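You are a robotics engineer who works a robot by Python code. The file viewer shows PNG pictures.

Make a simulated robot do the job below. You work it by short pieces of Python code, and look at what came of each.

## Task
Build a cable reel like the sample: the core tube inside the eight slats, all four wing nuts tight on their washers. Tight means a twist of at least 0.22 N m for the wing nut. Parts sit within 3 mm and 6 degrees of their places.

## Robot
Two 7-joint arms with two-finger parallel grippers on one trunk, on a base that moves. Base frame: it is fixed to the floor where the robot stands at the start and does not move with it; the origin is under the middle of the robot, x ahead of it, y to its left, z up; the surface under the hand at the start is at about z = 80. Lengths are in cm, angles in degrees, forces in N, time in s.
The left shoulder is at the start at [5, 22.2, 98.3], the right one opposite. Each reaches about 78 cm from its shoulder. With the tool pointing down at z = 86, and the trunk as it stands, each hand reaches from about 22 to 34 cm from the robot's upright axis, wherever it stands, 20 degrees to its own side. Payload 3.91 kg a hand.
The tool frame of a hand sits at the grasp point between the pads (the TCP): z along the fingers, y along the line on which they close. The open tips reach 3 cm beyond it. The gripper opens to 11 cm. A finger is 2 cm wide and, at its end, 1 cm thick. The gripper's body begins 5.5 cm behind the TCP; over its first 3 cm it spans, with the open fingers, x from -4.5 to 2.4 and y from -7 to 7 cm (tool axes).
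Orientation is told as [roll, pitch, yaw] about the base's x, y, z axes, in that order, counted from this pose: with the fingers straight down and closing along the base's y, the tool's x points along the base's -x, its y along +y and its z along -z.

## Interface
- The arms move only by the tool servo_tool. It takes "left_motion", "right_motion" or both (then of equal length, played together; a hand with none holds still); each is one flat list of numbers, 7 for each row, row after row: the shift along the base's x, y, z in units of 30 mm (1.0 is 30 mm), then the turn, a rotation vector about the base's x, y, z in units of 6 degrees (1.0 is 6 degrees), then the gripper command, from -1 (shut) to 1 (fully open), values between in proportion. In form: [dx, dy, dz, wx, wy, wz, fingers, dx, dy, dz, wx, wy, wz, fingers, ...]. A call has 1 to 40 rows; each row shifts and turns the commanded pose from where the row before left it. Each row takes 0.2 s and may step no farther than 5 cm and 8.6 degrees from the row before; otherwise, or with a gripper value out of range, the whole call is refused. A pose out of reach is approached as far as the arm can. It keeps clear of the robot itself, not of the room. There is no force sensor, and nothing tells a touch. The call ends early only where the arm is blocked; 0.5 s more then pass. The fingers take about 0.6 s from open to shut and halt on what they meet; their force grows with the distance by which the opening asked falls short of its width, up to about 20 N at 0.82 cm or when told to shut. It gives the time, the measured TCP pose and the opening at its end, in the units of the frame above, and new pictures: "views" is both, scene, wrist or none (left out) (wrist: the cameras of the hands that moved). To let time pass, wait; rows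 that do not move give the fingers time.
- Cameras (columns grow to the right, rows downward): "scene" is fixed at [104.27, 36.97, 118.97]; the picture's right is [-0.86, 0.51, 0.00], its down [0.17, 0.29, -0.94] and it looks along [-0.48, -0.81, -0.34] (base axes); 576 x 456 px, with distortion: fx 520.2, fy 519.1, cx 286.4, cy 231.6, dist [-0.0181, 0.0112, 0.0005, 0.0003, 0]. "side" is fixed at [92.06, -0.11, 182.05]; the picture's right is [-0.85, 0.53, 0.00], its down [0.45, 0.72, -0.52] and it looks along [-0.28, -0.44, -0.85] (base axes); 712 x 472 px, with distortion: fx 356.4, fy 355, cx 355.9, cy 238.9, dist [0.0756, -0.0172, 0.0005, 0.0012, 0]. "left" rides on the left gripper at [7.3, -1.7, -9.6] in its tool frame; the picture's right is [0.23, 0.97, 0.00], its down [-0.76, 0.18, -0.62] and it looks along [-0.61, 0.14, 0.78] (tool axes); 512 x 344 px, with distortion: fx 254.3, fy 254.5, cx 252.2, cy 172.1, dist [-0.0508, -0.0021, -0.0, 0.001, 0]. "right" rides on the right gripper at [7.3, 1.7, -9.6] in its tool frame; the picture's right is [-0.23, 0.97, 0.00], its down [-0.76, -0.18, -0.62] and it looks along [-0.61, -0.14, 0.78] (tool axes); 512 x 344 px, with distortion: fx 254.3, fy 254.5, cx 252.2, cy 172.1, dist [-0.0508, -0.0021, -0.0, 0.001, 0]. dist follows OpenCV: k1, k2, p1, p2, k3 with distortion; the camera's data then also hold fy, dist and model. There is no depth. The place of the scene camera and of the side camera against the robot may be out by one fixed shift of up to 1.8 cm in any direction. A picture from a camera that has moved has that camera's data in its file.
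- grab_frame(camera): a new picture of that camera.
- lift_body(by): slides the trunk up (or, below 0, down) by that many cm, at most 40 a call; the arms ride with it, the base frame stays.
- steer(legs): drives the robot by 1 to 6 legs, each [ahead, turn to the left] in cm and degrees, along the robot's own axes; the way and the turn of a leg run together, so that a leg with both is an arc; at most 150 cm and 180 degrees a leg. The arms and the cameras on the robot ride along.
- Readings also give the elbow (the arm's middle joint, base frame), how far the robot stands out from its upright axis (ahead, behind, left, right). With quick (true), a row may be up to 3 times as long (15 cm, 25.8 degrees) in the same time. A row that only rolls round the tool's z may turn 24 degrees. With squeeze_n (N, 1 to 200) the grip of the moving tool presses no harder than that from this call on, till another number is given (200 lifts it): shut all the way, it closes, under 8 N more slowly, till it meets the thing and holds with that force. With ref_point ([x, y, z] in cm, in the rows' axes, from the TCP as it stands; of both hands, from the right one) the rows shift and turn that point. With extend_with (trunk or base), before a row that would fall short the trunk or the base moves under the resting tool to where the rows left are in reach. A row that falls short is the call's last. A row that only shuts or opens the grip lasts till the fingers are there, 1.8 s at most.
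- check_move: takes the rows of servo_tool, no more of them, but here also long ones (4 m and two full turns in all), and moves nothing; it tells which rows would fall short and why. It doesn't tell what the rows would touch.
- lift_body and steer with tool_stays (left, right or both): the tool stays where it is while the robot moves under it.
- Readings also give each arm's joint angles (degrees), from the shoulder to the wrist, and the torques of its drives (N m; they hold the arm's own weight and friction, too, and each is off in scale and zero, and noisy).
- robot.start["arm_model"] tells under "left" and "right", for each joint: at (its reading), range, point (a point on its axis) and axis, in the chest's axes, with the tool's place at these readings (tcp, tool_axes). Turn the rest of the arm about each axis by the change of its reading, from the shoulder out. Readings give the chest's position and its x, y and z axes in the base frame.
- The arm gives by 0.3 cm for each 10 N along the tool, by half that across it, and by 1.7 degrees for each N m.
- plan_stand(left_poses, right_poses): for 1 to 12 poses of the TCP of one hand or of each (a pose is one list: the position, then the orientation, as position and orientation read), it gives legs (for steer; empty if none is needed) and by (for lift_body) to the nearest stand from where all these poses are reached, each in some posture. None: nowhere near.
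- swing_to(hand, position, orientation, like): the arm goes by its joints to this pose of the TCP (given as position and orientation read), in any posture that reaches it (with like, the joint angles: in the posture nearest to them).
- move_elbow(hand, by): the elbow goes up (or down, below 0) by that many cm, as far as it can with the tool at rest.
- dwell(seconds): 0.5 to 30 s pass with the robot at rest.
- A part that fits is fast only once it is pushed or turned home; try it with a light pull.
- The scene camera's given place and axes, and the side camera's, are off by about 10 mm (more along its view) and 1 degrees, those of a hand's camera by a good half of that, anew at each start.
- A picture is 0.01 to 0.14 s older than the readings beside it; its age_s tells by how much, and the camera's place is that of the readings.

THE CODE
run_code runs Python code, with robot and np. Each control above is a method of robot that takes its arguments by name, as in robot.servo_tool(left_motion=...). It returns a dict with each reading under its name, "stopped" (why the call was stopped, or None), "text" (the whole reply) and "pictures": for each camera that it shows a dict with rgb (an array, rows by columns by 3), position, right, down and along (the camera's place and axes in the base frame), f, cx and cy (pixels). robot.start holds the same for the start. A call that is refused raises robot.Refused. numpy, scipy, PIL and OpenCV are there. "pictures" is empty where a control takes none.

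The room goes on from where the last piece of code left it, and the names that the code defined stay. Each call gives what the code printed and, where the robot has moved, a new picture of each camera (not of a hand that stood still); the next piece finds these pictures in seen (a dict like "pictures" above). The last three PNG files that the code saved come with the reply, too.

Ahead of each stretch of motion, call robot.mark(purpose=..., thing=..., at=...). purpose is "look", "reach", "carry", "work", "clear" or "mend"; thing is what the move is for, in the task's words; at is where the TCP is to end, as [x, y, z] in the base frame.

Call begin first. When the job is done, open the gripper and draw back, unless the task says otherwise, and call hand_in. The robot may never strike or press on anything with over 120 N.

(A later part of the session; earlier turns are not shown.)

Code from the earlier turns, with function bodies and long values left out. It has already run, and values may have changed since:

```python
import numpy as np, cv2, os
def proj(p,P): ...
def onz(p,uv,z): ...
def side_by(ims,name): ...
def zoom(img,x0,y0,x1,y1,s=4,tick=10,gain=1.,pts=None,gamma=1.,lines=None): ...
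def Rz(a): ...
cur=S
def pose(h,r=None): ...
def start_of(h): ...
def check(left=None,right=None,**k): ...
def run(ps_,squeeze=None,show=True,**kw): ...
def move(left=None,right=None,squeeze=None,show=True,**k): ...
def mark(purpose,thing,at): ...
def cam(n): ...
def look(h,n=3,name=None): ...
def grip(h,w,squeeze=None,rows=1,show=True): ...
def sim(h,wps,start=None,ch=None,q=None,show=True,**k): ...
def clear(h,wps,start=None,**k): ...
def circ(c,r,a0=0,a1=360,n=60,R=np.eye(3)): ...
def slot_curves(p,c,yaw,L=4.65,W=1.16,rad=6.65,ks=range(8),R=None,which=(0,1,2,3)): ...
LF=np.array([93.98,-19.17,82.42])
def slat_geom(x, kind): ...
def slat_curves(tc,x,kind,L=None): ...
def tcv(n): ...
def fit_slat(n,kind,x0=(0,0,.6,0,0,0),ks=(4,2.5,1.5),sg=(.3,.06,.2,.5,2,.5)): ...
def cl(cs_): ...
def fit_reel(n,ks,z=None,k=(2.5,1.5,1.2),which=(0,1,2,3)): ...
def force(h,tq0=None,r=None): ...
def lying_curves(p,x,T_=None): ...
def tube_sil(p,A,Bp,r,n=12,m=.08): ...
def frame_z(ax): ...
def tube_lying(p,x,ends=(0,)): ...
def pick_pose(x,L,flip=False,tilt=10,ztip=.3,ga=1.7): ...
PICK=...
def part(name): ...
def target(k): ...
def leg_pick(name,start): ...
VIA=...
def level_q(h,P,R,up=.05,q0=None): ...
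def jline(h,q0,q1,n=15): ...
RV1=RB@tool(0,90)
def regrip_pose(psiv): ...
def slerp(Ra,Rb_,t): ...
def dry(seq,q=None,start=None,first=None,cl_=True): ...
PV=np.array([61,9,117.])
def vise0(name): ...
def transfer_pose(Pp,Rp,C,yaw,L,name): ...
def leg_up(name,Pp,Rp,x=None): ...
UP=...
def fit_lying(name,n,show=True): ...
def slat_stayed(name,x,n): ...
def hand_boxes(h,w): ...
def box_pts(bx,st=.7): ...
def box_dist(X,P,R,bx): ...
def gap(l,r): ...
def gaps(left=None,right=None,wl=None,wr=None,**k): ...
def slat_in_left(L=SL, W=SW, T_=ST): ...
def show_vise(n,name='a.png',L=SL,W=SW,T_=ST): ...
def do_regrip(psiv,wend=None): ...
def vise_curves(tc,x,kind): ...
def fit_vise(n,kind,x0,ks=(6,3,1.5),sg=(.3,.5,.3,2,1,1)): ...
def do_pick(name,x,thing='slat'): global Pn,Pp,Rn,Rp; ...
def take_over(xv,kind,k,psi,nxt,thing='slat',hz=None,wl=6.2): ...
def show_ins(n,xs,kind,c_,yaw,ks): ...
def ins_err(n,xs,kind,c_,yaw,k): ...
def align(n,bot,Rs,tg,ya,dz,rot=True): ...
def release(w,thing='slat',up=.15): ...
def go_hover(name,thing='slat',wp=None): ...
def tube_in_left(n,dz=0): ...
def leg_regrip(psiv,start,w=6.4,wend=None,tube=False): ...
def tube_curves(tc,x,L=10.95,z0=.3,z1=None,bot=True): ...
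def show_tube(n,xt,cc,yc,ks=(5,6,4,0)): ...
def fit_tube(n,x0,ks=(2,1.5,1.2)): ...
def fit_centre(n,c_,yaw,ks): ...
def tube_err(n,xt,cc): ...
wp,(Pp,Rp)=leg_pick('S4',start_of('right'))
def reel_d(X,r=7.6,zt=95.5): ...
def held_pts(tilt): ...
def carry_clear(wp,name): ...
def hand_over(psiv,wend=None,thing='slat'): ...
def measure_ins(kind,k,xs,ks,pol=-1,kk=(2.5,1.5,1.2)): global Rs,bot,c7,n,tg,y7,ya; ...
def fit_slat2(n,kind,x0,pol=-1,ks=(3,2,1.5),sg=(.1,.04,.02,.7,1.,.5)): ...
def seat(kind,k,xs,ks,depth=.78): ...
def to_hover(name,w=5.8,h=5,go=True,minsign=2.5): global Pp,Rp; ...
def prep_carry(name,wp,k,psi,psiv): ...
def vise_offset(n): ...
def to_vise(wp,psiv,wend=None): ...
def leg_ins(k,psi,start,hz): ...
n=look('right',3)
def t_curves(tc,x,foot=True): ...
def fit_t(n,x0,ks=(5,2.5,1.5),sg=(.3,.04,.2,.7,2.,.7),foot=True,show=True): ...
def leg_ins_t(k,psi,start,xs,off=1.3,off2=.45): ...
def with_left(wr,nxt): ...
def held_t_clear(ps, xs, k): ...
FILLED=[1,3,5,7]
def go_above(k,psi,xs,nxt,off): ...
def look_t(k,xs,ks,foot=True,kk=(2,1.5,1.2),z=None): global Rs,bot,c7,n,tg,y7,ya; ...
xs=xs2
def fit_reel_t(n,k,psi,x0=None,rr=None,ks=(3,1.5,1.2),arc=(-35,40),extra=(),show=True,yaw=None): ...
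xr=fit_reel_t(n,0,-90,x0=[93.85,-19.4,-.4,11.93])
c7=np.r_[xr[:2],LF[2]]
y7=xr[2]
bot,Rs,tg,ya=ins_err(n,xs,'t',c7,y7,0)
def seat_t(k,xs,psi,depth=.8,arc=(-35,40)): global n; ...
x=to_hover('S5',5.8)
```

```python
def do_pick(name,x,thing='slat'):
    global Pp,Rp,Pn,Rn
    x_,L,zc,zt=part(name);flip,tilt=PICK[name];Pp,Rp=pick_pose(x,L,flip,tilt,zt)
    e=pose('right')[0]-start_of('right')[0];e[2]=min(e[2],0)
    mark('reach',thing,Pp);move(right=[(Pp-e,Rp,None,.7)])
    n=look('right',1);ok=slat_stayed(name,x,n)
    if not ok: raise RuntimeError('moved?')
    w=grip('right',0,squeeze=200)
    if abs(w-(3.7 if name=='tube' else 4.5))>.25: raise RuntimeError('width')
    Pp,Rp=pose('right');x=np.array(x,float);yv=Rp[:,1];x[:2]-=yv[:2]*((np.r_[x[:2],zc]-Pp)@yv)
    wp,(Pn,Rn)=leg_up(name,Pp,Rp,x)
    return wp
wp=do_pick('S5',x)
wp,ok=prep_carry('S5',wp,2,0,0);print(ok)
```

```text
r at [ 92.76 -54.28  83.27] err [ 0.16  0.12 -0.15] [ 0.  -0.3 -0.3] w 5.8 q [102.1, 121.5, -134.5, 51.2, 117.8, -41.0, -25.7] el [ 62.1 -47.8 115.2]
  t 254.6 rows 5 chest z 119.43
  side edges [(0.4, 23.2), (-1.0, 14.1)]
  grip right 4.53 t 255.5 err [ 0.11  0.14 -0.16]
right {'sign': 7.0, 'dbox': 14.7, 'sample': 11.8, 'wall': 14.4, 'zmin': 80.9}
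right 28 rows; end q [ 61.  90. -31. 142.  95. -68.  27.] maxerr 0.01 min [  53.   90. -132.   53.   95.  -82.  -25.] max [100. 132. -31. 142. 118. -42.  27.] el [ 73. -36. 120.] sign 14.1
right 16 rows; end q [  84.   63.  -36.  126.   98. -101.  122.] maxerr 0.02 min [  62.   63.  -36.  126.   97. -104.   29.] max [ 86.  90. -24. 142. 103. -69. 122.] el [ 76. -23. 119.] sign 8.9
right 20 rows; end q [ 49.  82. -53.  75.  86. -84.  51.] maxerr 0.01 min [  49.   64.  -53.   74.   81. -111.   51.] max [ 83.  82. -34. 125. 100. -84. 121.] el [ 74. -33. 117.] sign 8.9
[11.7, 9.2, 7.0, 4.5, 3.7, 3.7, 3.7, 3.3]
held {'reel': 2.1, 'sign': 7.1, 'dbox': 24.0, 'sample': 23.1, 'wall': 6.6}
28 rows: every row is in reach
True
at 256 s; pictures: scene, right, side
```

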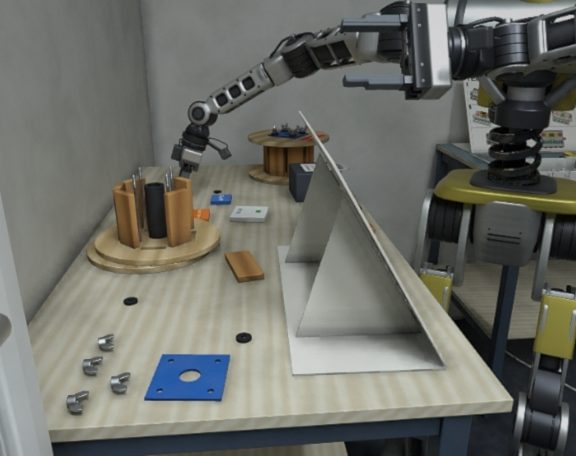

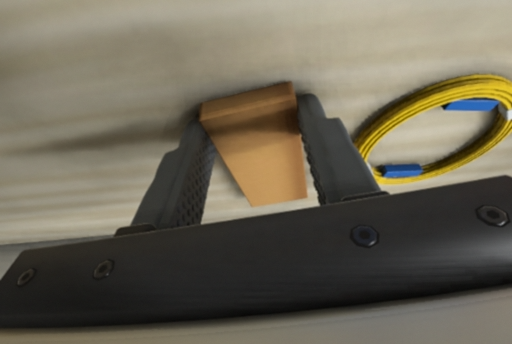

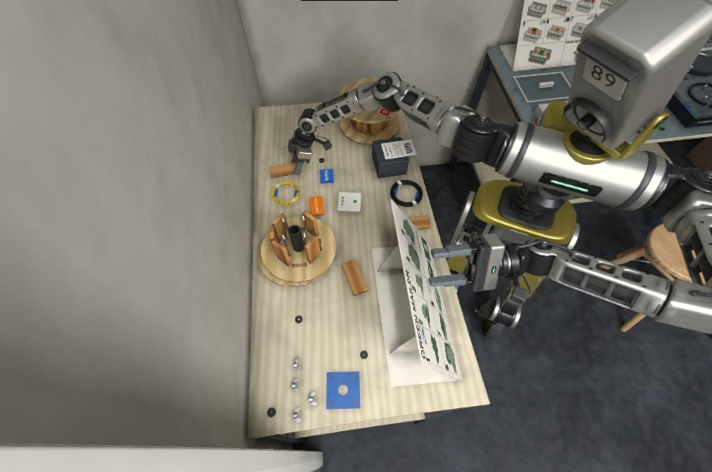

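```python
wp[1]=(wp[1][0]+[-1,0,3],wp[1][1],None)
o=carry_clear(wp,'S5');r=check(right=wp);assert 'every row' in r['text']
b=to_vise(wp,0,3.6);xv=fit_t(b,(0,0,.7,0,0,0),ks=(6,3,1.5),sg=(.4,.3,.3,1,2,.7),foot=False)
```

```text
held {'reel': 3.9, 'sign': 7.1, 'dbox': 23.9, 'sample': 22.8, 'wall': 6.6}
29 rows: every row is in reach
  r at [ 62.88   2.84 116.94] err [0.1  0.17 0.05] [ 0.2  0.2 -0.3] w 4.53 q [55.7, 88.4, -24.2, 141.4, 94.8, -68.9, 27.6] el [ 73.2 -35.4 119.6]
  t 261.7 rows 29 chest z 119.24
  fit [-0.084 -0.247] n 28 med px 0.09
  grip left 1.14 t 262.5 err [-0.03  0.05 -0.05]
  grip right 6.41 t 263.1 err [0.08 0.19 0.09]
  l at [ 60.89   9.07 116.98] err [-0.11  0.07 -0.02] [-0.2  0.  -0.1] w 1.14 q [72.6, 10.2, -79.3, 113.9, 2.3, -42.4, 34.9] el [ 19.3  25.8 110.5]
  r at [ 62.84   4.96 123.09] err [0.04 0.12 0.15] [ 0.1 -0.  -0.2] w 3.63 q [84.6, 62.7, -36.2, 125.5, 97.8, -101.6, 122.6] el [ 76.3 -22.9 119.4]
  t 266.8 rows 16 chest z 119.23
  fit [-0.197 -0.24   1.074  0.489 -0.392 -0.206] n 51 med px 0.13
at 267 s; pictures: scene, right, left, side, a.png
```

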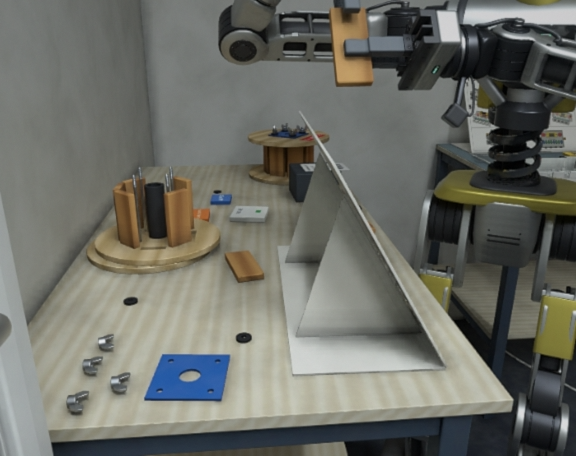

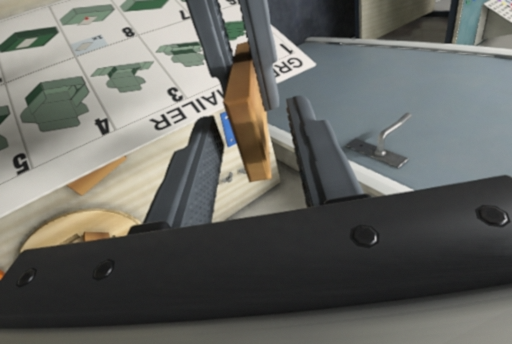

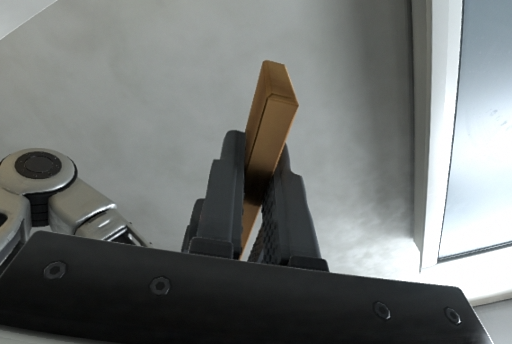

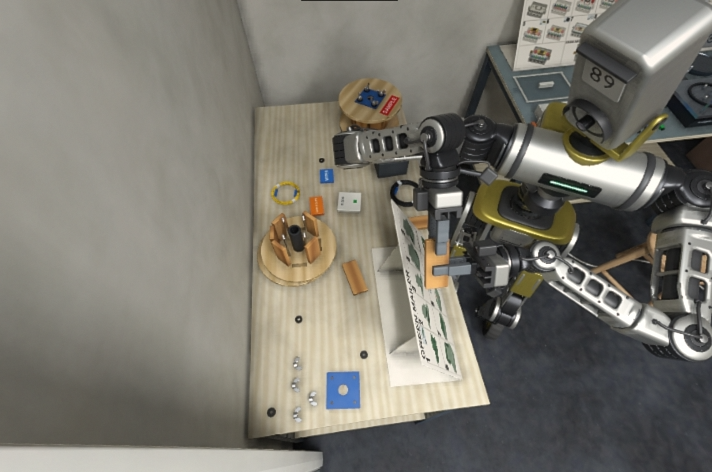

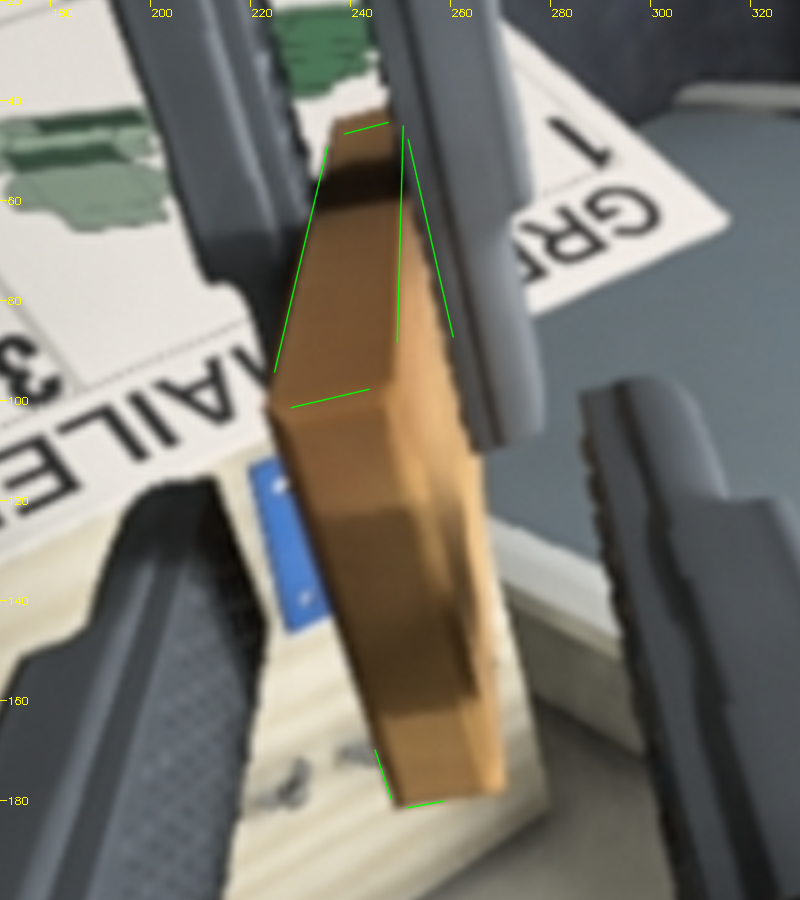

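```python
def take_t(xv,k):
    P,R=start_of('right');dz=np.clip(xv[2]-.8,0,.3);d=R@[0,xv[1],dz]
    mark('carry','slat',target(k)+[0,0,13])
    if np.linalg.norm(d)>.12: move(right=[(P+d,R,None)],blend=1,show=False)
    else: dz=0
    w=grip('right',0,squeeze=200)
    if abs(w-1.12)>.15: raise RuntimeError('width')
    grip('left',6.2)
    return fit_t(look('right',3),[xv[0],-.03,xv[2]-dz,0,xv[4],0],ks=(6,2.5,1.5))
xs=take_t(xv,2)
wr=leg_ins_t(2,0,start_of('right'),xs,off=1.);ps=with_left(wr,'S6')
clear('right',wr);sim('right',wr);r=check(right=wr);held_t_clear(ps,xs,2)
```

```text
grip right 1.11 t 268.1 err [0.06 0.15 0.1 ]
  grip left 6.25 t 268.9 err [-0.07  0.11 -0.08]
  fit [-0.094 -0.048  0.628 -0.383  0.6   -0.396] n 74 med px 0.14
right {'sign': 11.3, 'dbox': 40.9, 'sample': 51.4, 'wall': 11.4, 'zmin': 91.7}
right 20 rows; end q [ 49.  83. -54.  76.  86. -84.  52.] maxerr 0.01 min [  49.   64.  -54.   75.   81. -112.   52.] max [ 83.  83. -34. 126. 100. -84. 121.] el [ 74. -33. 117.] sign 8.7
20 rows: every row is in reach
gaps slats/rods [0.67, 0.66, 8.82, 9.01, 5.6, 2.48, 2.33, 5.83, 5.89]
at 269 s; pictures: scene, right, left, side, a.png
```

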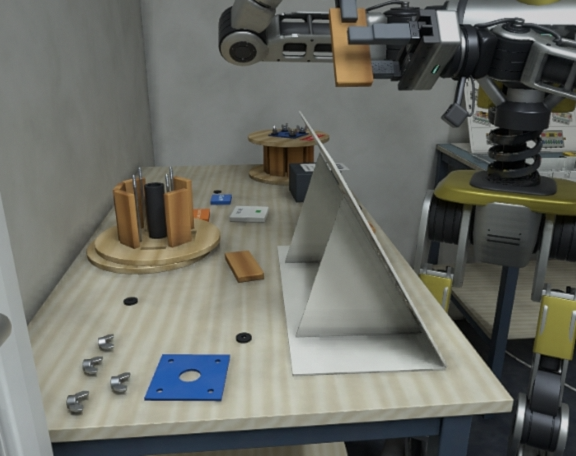

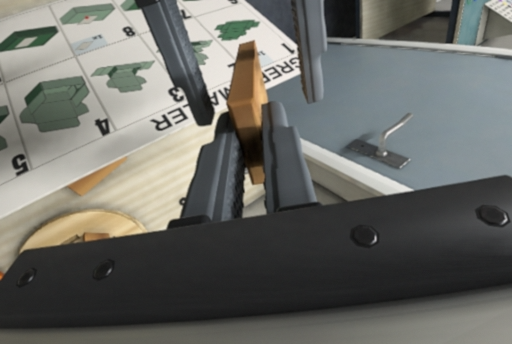

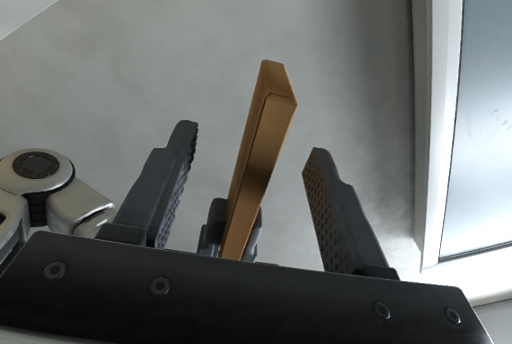

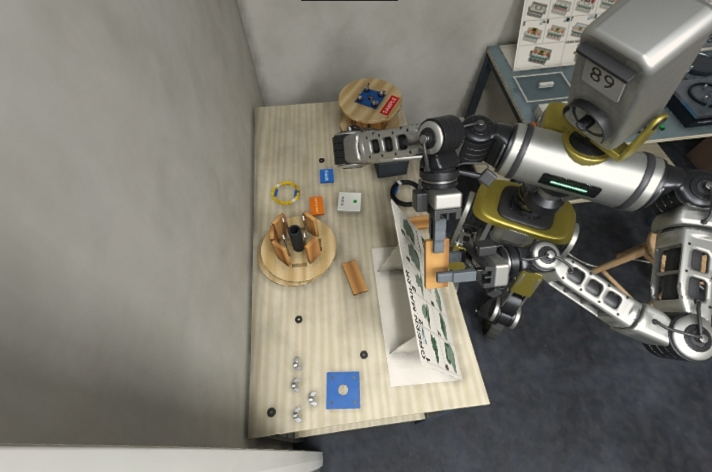

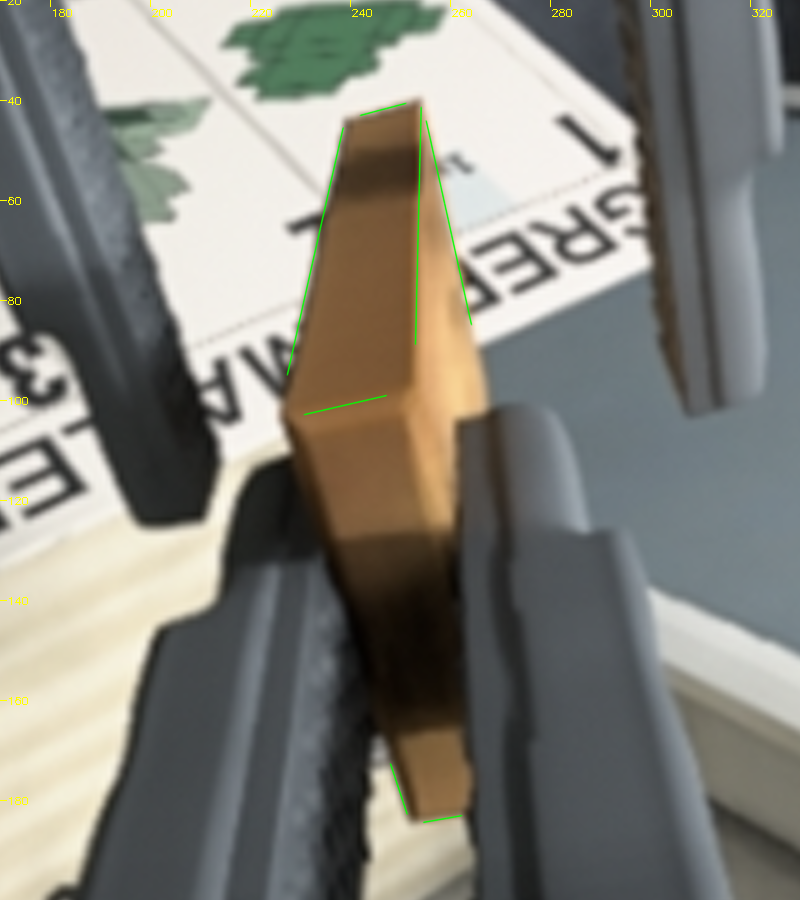

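```python
def look_t2(k,psi,xs,arc=(-35,40),x0=None,ks=(4,2,1.2)):
    global n,bot,Rs,tg,ya,c7,y7
    n=look('right',3);tc=tcv(n);p=cam(n)
    xr=fit_reel_t(n,k,psi,x0=x0 if x0 is not None else [LF[0],LF[1],-.4,11.95],rr=11.95,ks=ks,arc=arc,show=False);c7=np.r_[xr[:2],LF[2]];y7=xr[2]
    ls=[proj(tc,c__[1]) for c__ in t_curves(tc,xs)]
    l2=[proj(p,c_[1]) for c_ in slot_curves(p,c7,y7,4.62,1.23,6.6,range(0,8,2))]+[proj(p,circ(c7,1.87,0,360,30)[0]),proj(p,circ(c7,11.95,45*k-60,45*k+60,30)[0])]
    side_by([zoom(p['rgb'],130,0,370,200,4,20,lines=l2,gamma=.8),zoom(p['rgb'],220,20,290,110,8,20,gamma=.7,lines=ls)],'a.png')
    bot,Rs,tg,ya=ins_err(n,xs,'t',c7,y7,k)
mark('carry','slat',wr[-1][0]);run(ps)
look_t2(2,0,xs)
```

```text
r at [ 93.74 -11.99  94.84] err [-0.04  0.11  0.11] [ 0.3  0.  -0.2] w 1.1 q [47.9, 82.6, -52.4, 75.8, 85.7, -84.4, 52.5] el [ 74.3 -33.1 116.3]
  l at [ 60.95   8.97 117.03] err [-0.05 -0.03  0.03] [-0.1  0.1 -0.2] w 6.25 q [104.4, 8.3, -106.9, 113.8, -12.1, -45.3, -7.8] el [ 20.1  26.  126.2]
  t 273.2 rows 20 chest z 119.37
  fit [ 93.829 -19.235  -0.422  11.95 ] n 28 med px 0.14
  bottom-slot: radial,tangential,z [0.647 0.042 1.011] yaw err -0.1 axis lean [-0.27 -0.02]
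at 273 s; pictures: scene, right, left, side, a.png
```

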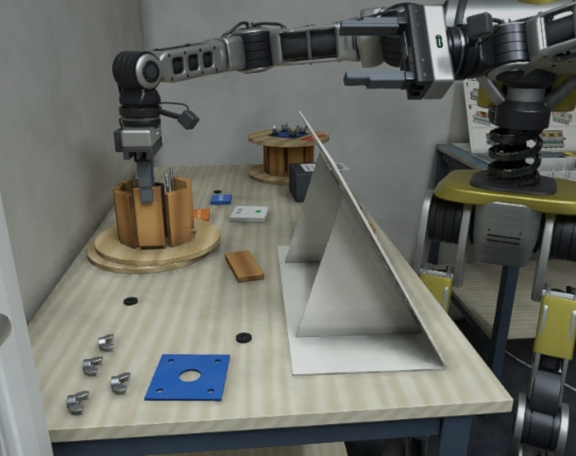

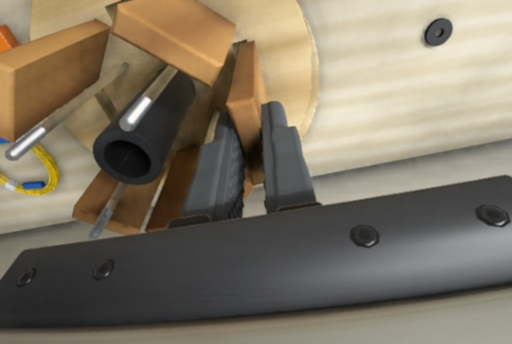

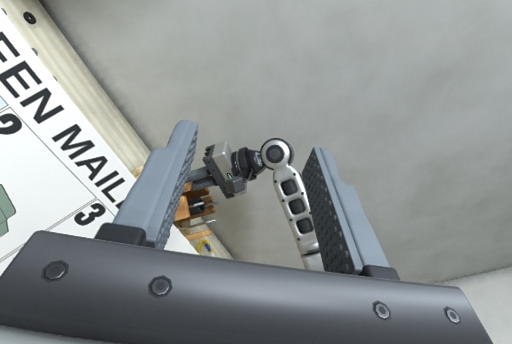

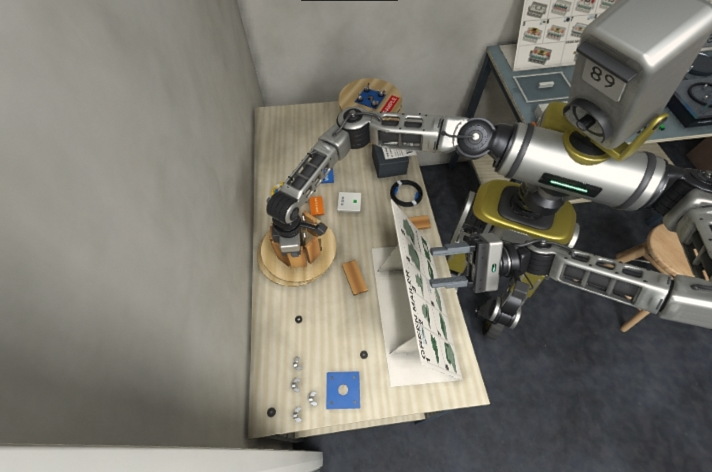

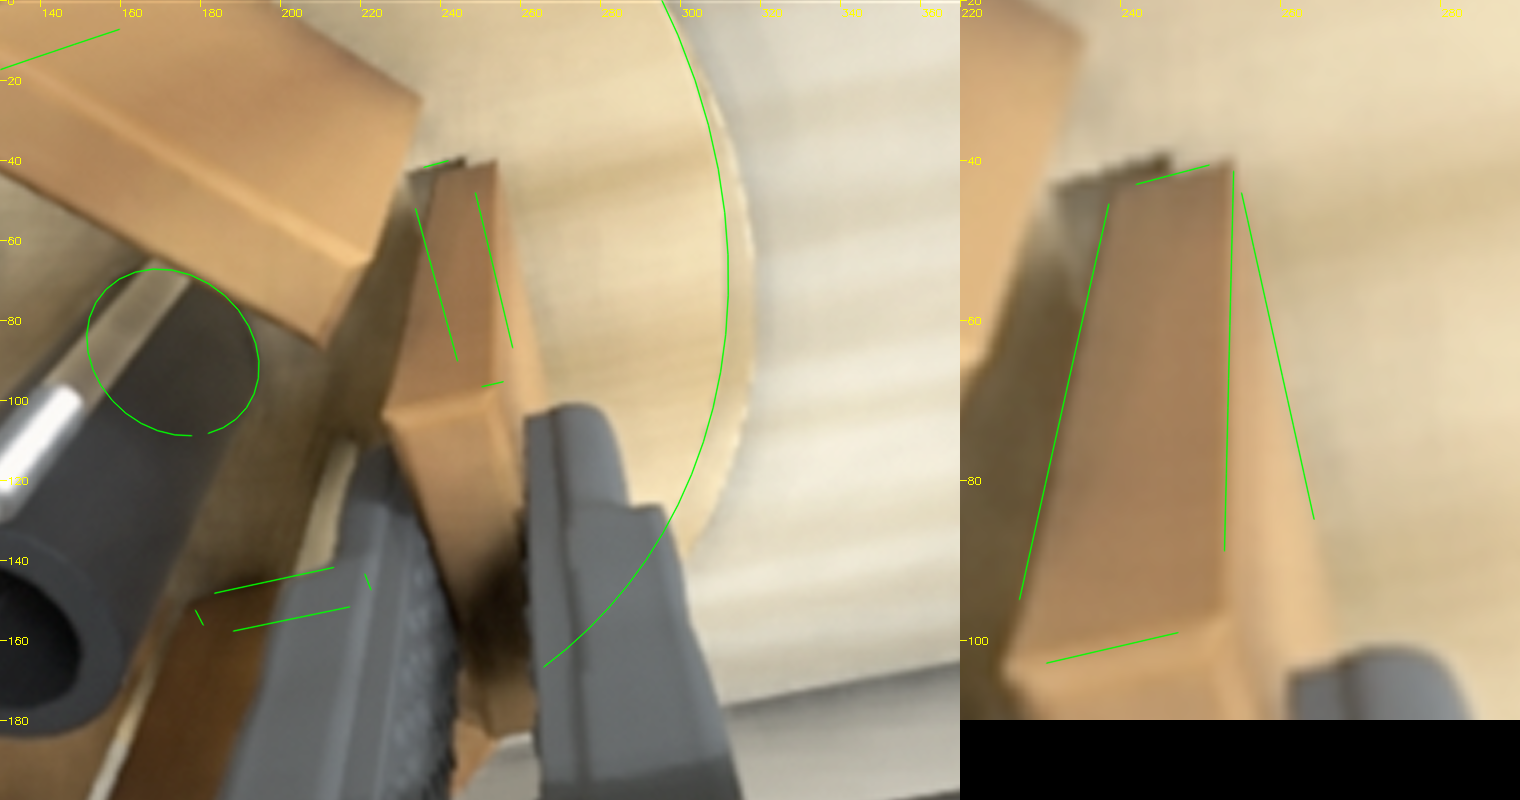

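```python
p=cam(n);print(Rz(-90-y7)@(onz(p,(246.4,38.8),LF[2])[0]-c7))
Pd,Rd=align(n,bot,Rs,tg,ya,.35,rot=False)
mark('carry','slat',Pd-[0,0,.9]);move(right=[(Pd,Rd,None,.2)],blend=1)
look_t2(2,0,xs,x0=[c7[0],c7[1],y7,11.95],ks=(2,1.2))
```

```text
[7.20643274 2.31392805 0.        ]
  r at [ 93.84 -12.6   94.23] err [0.02 0.14 0.17] [ 0.3 -0.1 -0.1] w 1.1 q [46.7, 83.4, -52.9, 75.8, 86.5, -82.7, 51.8] el [ 74.2 -33.4 116.5]
  t 274.1 rows 3 chest z 119.37
  fit [ 93.873 -19.197  -0.551  11.95 ] n 27 med px 0.19
  bottom-slot: radial,tangential,z [ 0.01  -0.02   0.404] yaw err 0.11 axis lean [-0.33  0.07]
at 274 s; pictures: scene, right, side, a.png
```

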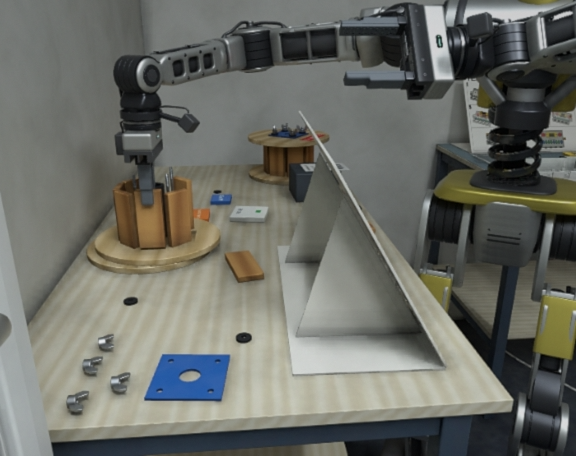

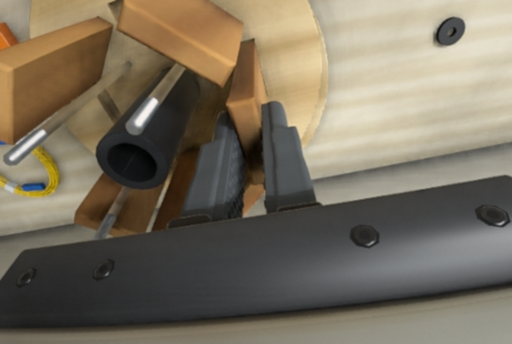

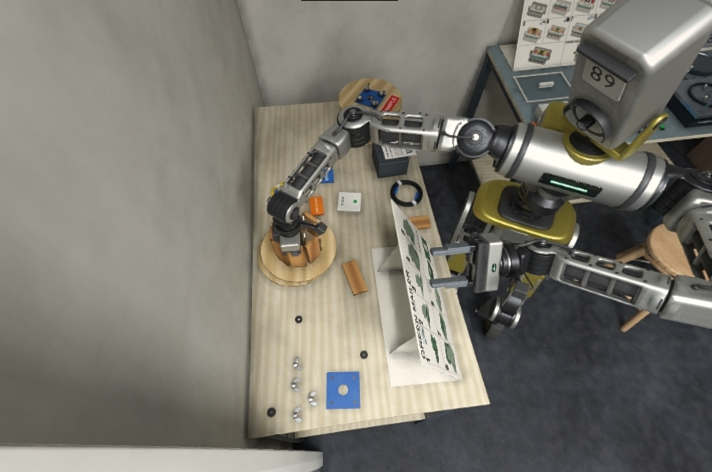

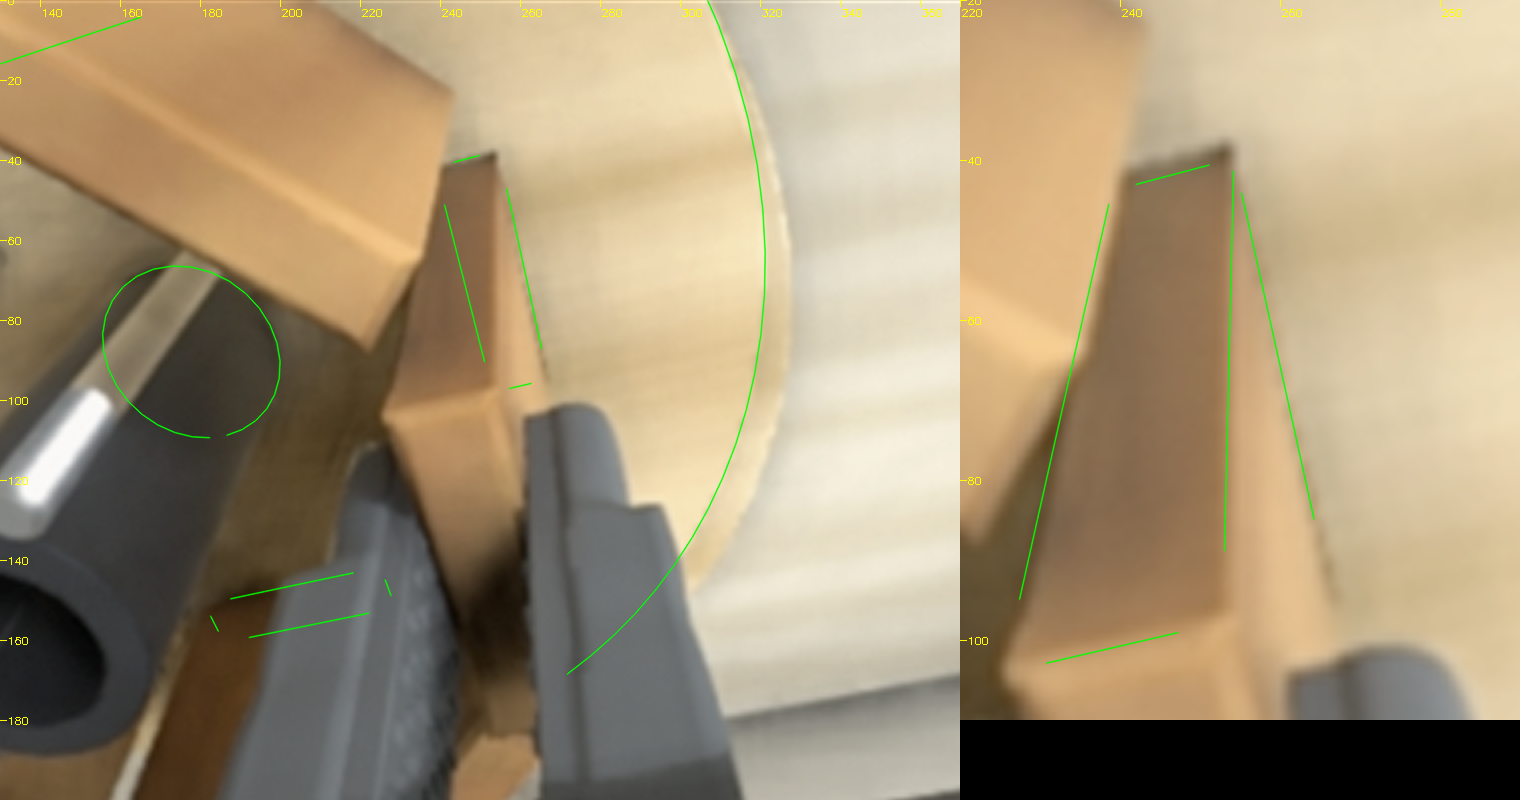

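```python
d=seat_t(2,xs,0)
```

```text
r at [ 93.89 -12.74  93.24] err [0.08 0.01 0.38] [ 0.4 -0.1 -0.3] w 1.1 q [45.5, 83.2, -53.3, 75.3, 86.8, -81.0, 51.6] el [ 74.3 -33.6 116.7]
  t 275.3 rows 5 chest z 119.38
[1.3 1.8 4.2]
  fit [ 93.905 -19.104  -0.552  11.906] n 21 med px 0.17
  bottom-slot: radial,tangential,z [-0.205 -0.032 -0.584] yaw err -0.03 axis lean [-0.44  0.06]
at 275 s; pictures: scene, right, side, b.png
```

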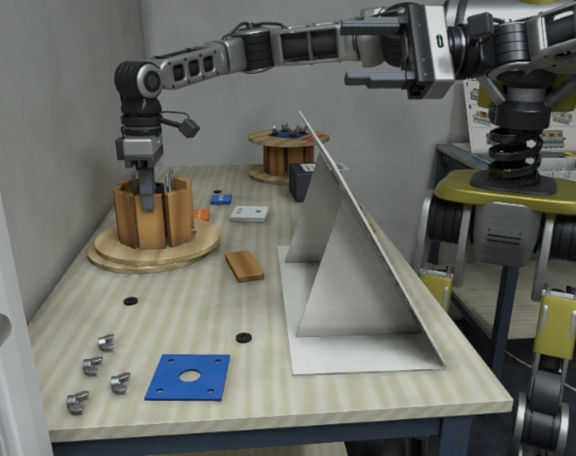

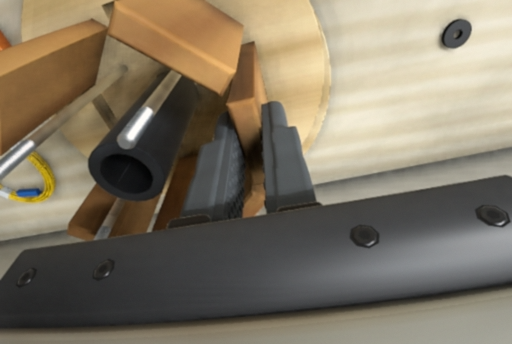

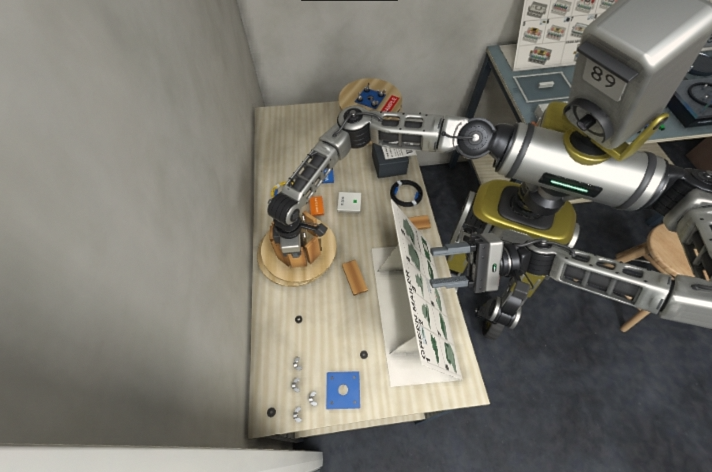

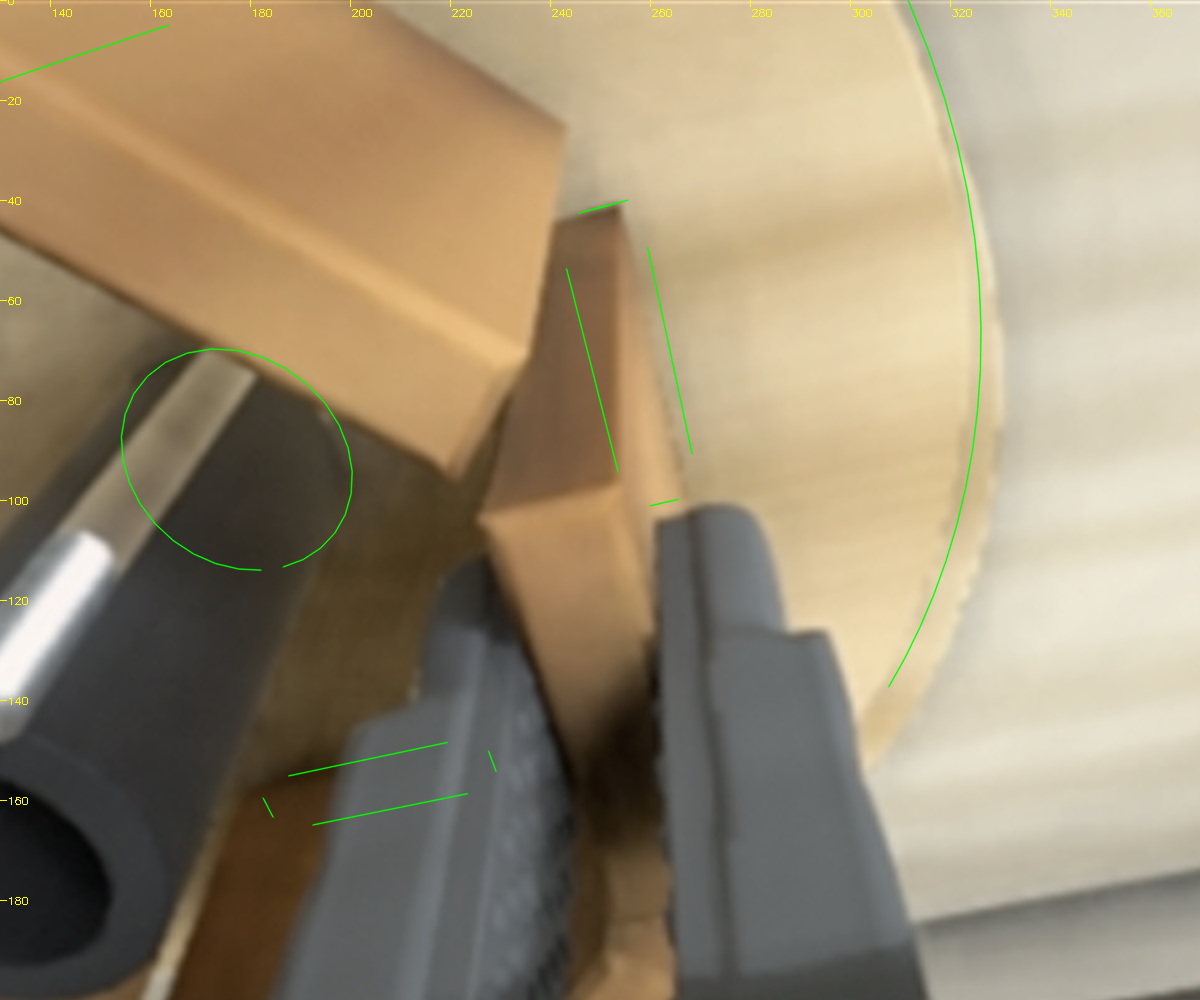

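```python
FILLED.append(2)
release(2.8,up=.2)
VIA['S6']=[([85,-12,100.3],(55,5))]
wp=to_hover('S6',5.8,go=False)
```

```text
grip right 2.79 t 276.4 err [-0.   -0.05  0.07]
right {'sign': 8.4, 'dbox': 27.3, 'sample': 40.8, 'wall': 11.4, 'zmin': 85.1}
right 21 rows; end q [ 37.  92. -74. 107.  85. -45. -28.] maxerr 0.02 min [ 37.  83. -74.  76.  85. -92. -28.] max [ 52. 101. -49. 112.  94. -45.  52.] el [ 73. -37. 119.] sign 6.0
20 rows: every row is in reach
reel 0.7
at 276 s; pictures: scene, right, side
```

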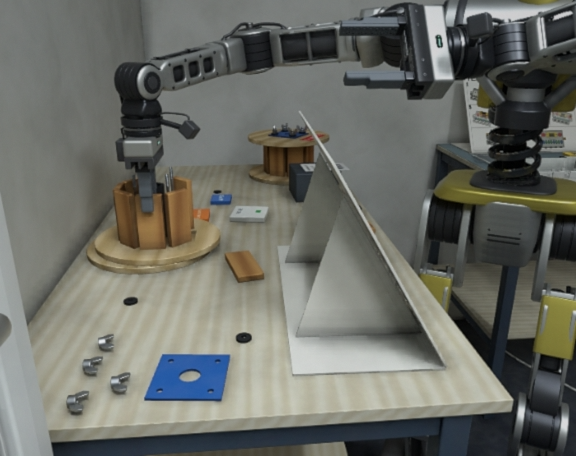

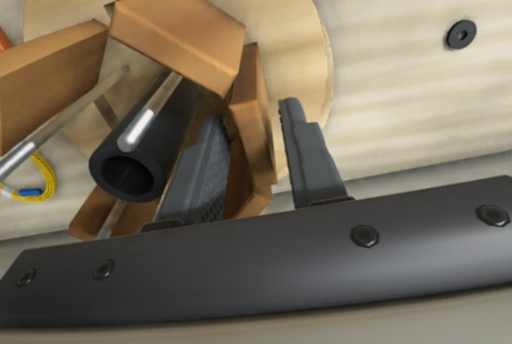

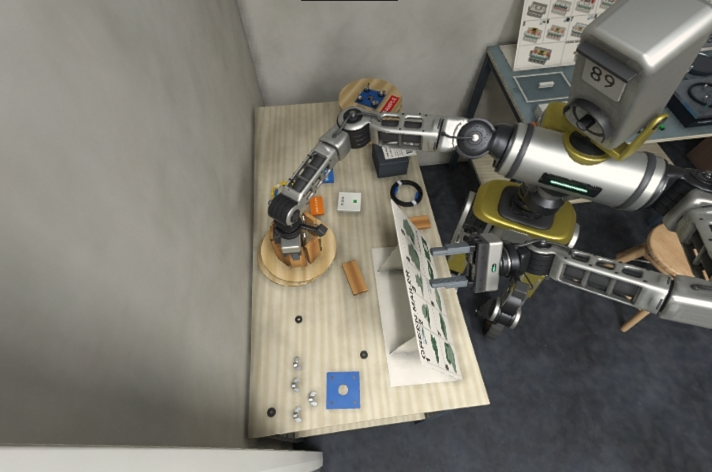

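```python
VIA['S6']=[([83,-11.5,100.3],(60,6))]
x=to_hover('S6',5.8)
```

```text
right {'sign': 7.7, 'dbox': 27.3, 'sample': 40.8, 'wall': 11.4, 'zmin': 85.1}
right 21 rows; end q [ 37.  92. -74. 107.  85. -45. -28.] maxerr 0.02 min [ 37.  83. -74.  76.  85. -92. -28.] max [ 52. 102. -49. 113.  94. -45.  52.] el [ 73. -37. 119.] sign 6.0
20 rows: every row is in reach
reel 1.5
  r at [ 78.37 -11.1   88.23] err [-0.03  0.19 -0.04] [-0.  0. -0.] w 5.7 q [40.4, 97.7, -70.0, 112.4, 89.5, -51.8, -28.7] el [ 71.1 -38.3 121.3]
  t 281.0 rows 20 chest z 119.15
sign 6.3
  fit [ 77.39   -7.188 102.795] n 40 med px 0.12
[ 77.46096179  -7.18714858 102.96022393] -> [ 77.39  -7.19 102.79]
at 281 s; pictures: scene, right, side, a.png
```

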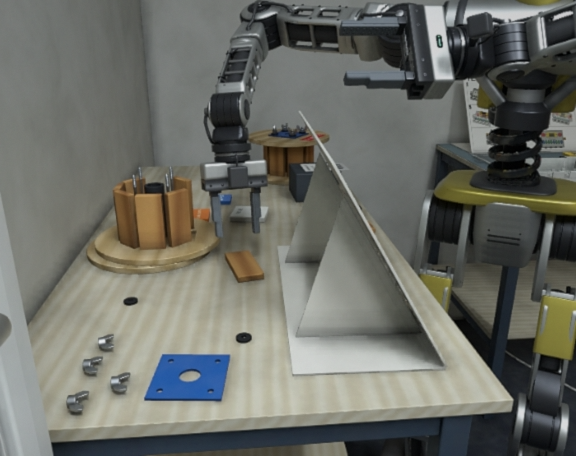

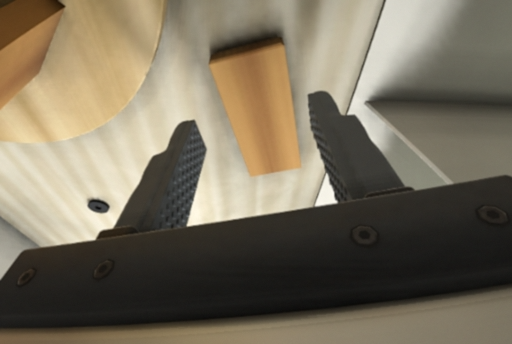

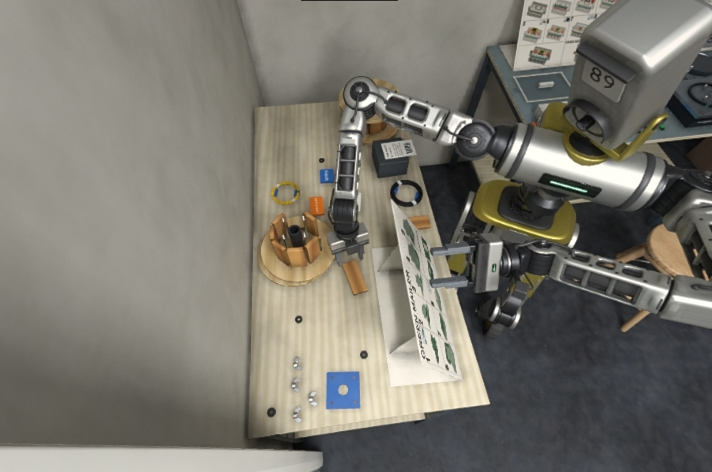

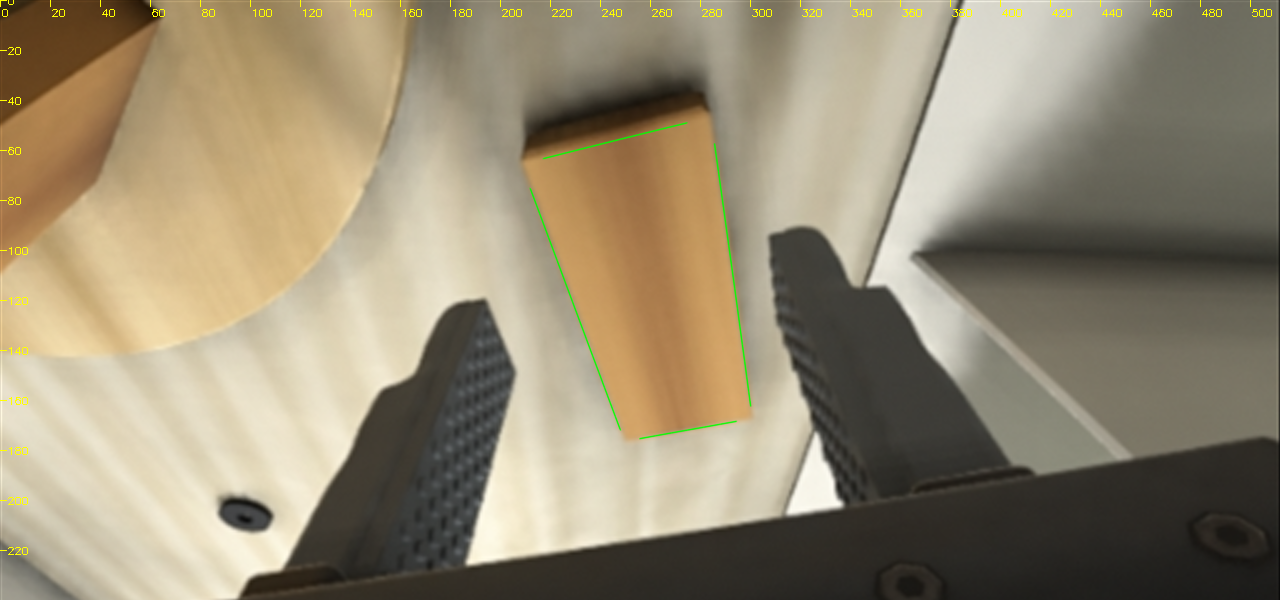

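```python
UP['S6']=[([80,-9,99],(98,10)),([80,0,114],(92,27))]
wp=do_pick('S6',x)
wp,ok=prep_carry('S6',wp,6,180,180);print(ok)
```

```text
r at [ 78.34 -11.29  83.41] err [-0.01  0.19  0.1 ] [-0.   0.1  0.2] w 5.7 q [36.7, 92.7, -73.4, 107.7, 85.6, -45.6, -28.2] el [ 72.5 -36.9 119. ]
  t 282.3 rows 5 chest z 119.15
  side edges [(0.2, 11.1), (0.1, 10.0)]
  grip right 4.5 t 283.3 err [-0.03  0.17  0.06]
right {'sign': 6.3, 'dbox': 26.3, 'sample': 40.1, 'wall': 22.8, 'zmin': 80.8}
right 19 rows; end q [ 64.  89. -35. 142.  94. -67.  27.] maxerr 0.01 min [ 37.  88. -73. 108.  86. -85. -28.] max [ 64. 100. -35. 142. 103. -46.  27.] el [ 73. -36. 120.] sign 6.0
right 16 rows; end q [  82.   61.  -32.  126.   97. -104.  -57.] maxerr 0.02 min [  65.   61.  -34.  125.   96. -106.  -57.] max [ 84.  90. -27. 141. 106. -68.  24.] el [ 76. -22. 119.] sign 8.0
right 23 rows; end q [  52.  103.  -74.   78.  102.  -71. -145.] maxerr 0.01 min [  52.   62.  -74.   78.   97. -106. -146.] max [ 81. 109. -30. 125. 105. -71. -59.] el [ 70. -40. 122.] sign 8.1
[10.0, 7.6, 5.9, 4.0, 3.4, 3.4, 2.8, 2.6]
held {'reel': 2.2, 'sign': 6.1, 'dbox': 35.2, 'sample': 51.5, 'wall': 27.2}
19 rows: every row is in reach
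True
at 283 s; pictures: scene, right, side
```

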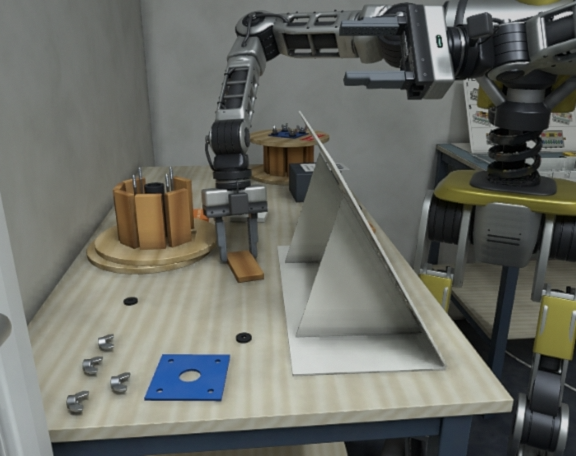

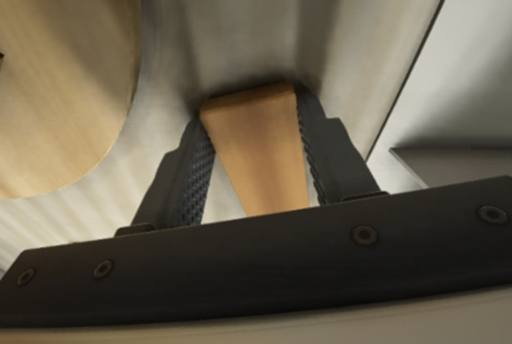

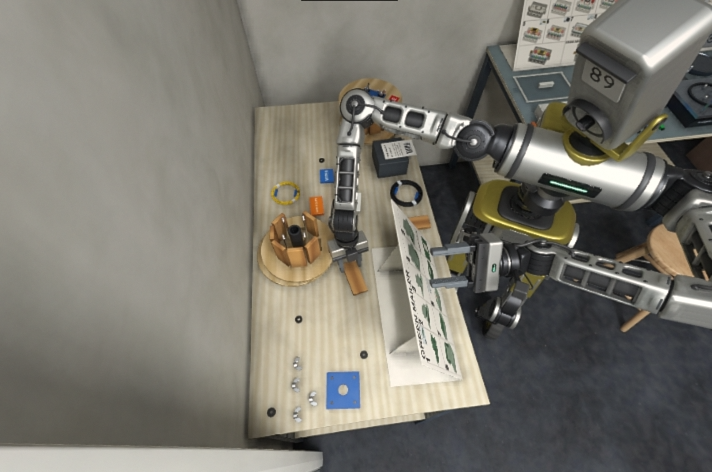

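```python
def do_regrip(psiv,wend=None):
    wr=leg_regrip(psiv,start_of('right'),wend=wend)
    r=check(left=[(PV,RV1,None,1.28)],right=wr)
    if 'every row' not in r['text']: raise RuntimeError('regrip')
    move(left=[(PV,RV1,None,1.28)],right=wr)
b=to_vise(wp,180,3.6);xv=fit_t(b,(0,0,.75,0,0,0),ks=(6,3,1.5),sg=(.4,.3,.3,1,2,.7),foot=False)
```

```text
r at [ 62.9    3.18 116.12] err [0.08 0.15 0.02] [ 0.  -0.2  0. ] w 4.5 q [60.8, 88.3, -31.6, 141.6, 93.2, -67.7, 27.0] el [ 73.2 -35.4 119.7]
  t 287.5 rows 19 chest z 119.15
  fit [-0.136 -0.126] n 28 med px 0.27
  grip left 1.15 t 288.3 err [-0.01  0.04 -0.06]
  grip right 6.4 t 288.9 err [0.07 0.11 0.01]
16 rows: every row is in reach
  l at [ 60.99   9.07 116.96] err [-0.01  0.07 -0.04] [-0.  -0.3 -0.1] w 1.15 q [72.7, 10.0, -79.0, 113.7, 2.4, -42.3, 34.6] el [ 19.5  26.2 110.7]
  r at [ 62.89   5.16 122.98] err [0.09 0.32 0.04] [ 0.1 -0.2 -0. ] w 3.59 q [87.3, 63.5, -39.4, 124.9, 98.4, -100.2, -58.0] el [ 76.4 -23.  119.6]
  t 292.7 rows 16 chest z 118.88
  fit [ 0.033  0.181  0.328 -0.524  1.182 -0.199] n 52 med px 0.11
at 293 s; pictures: scene, right, left, side, a.png
```

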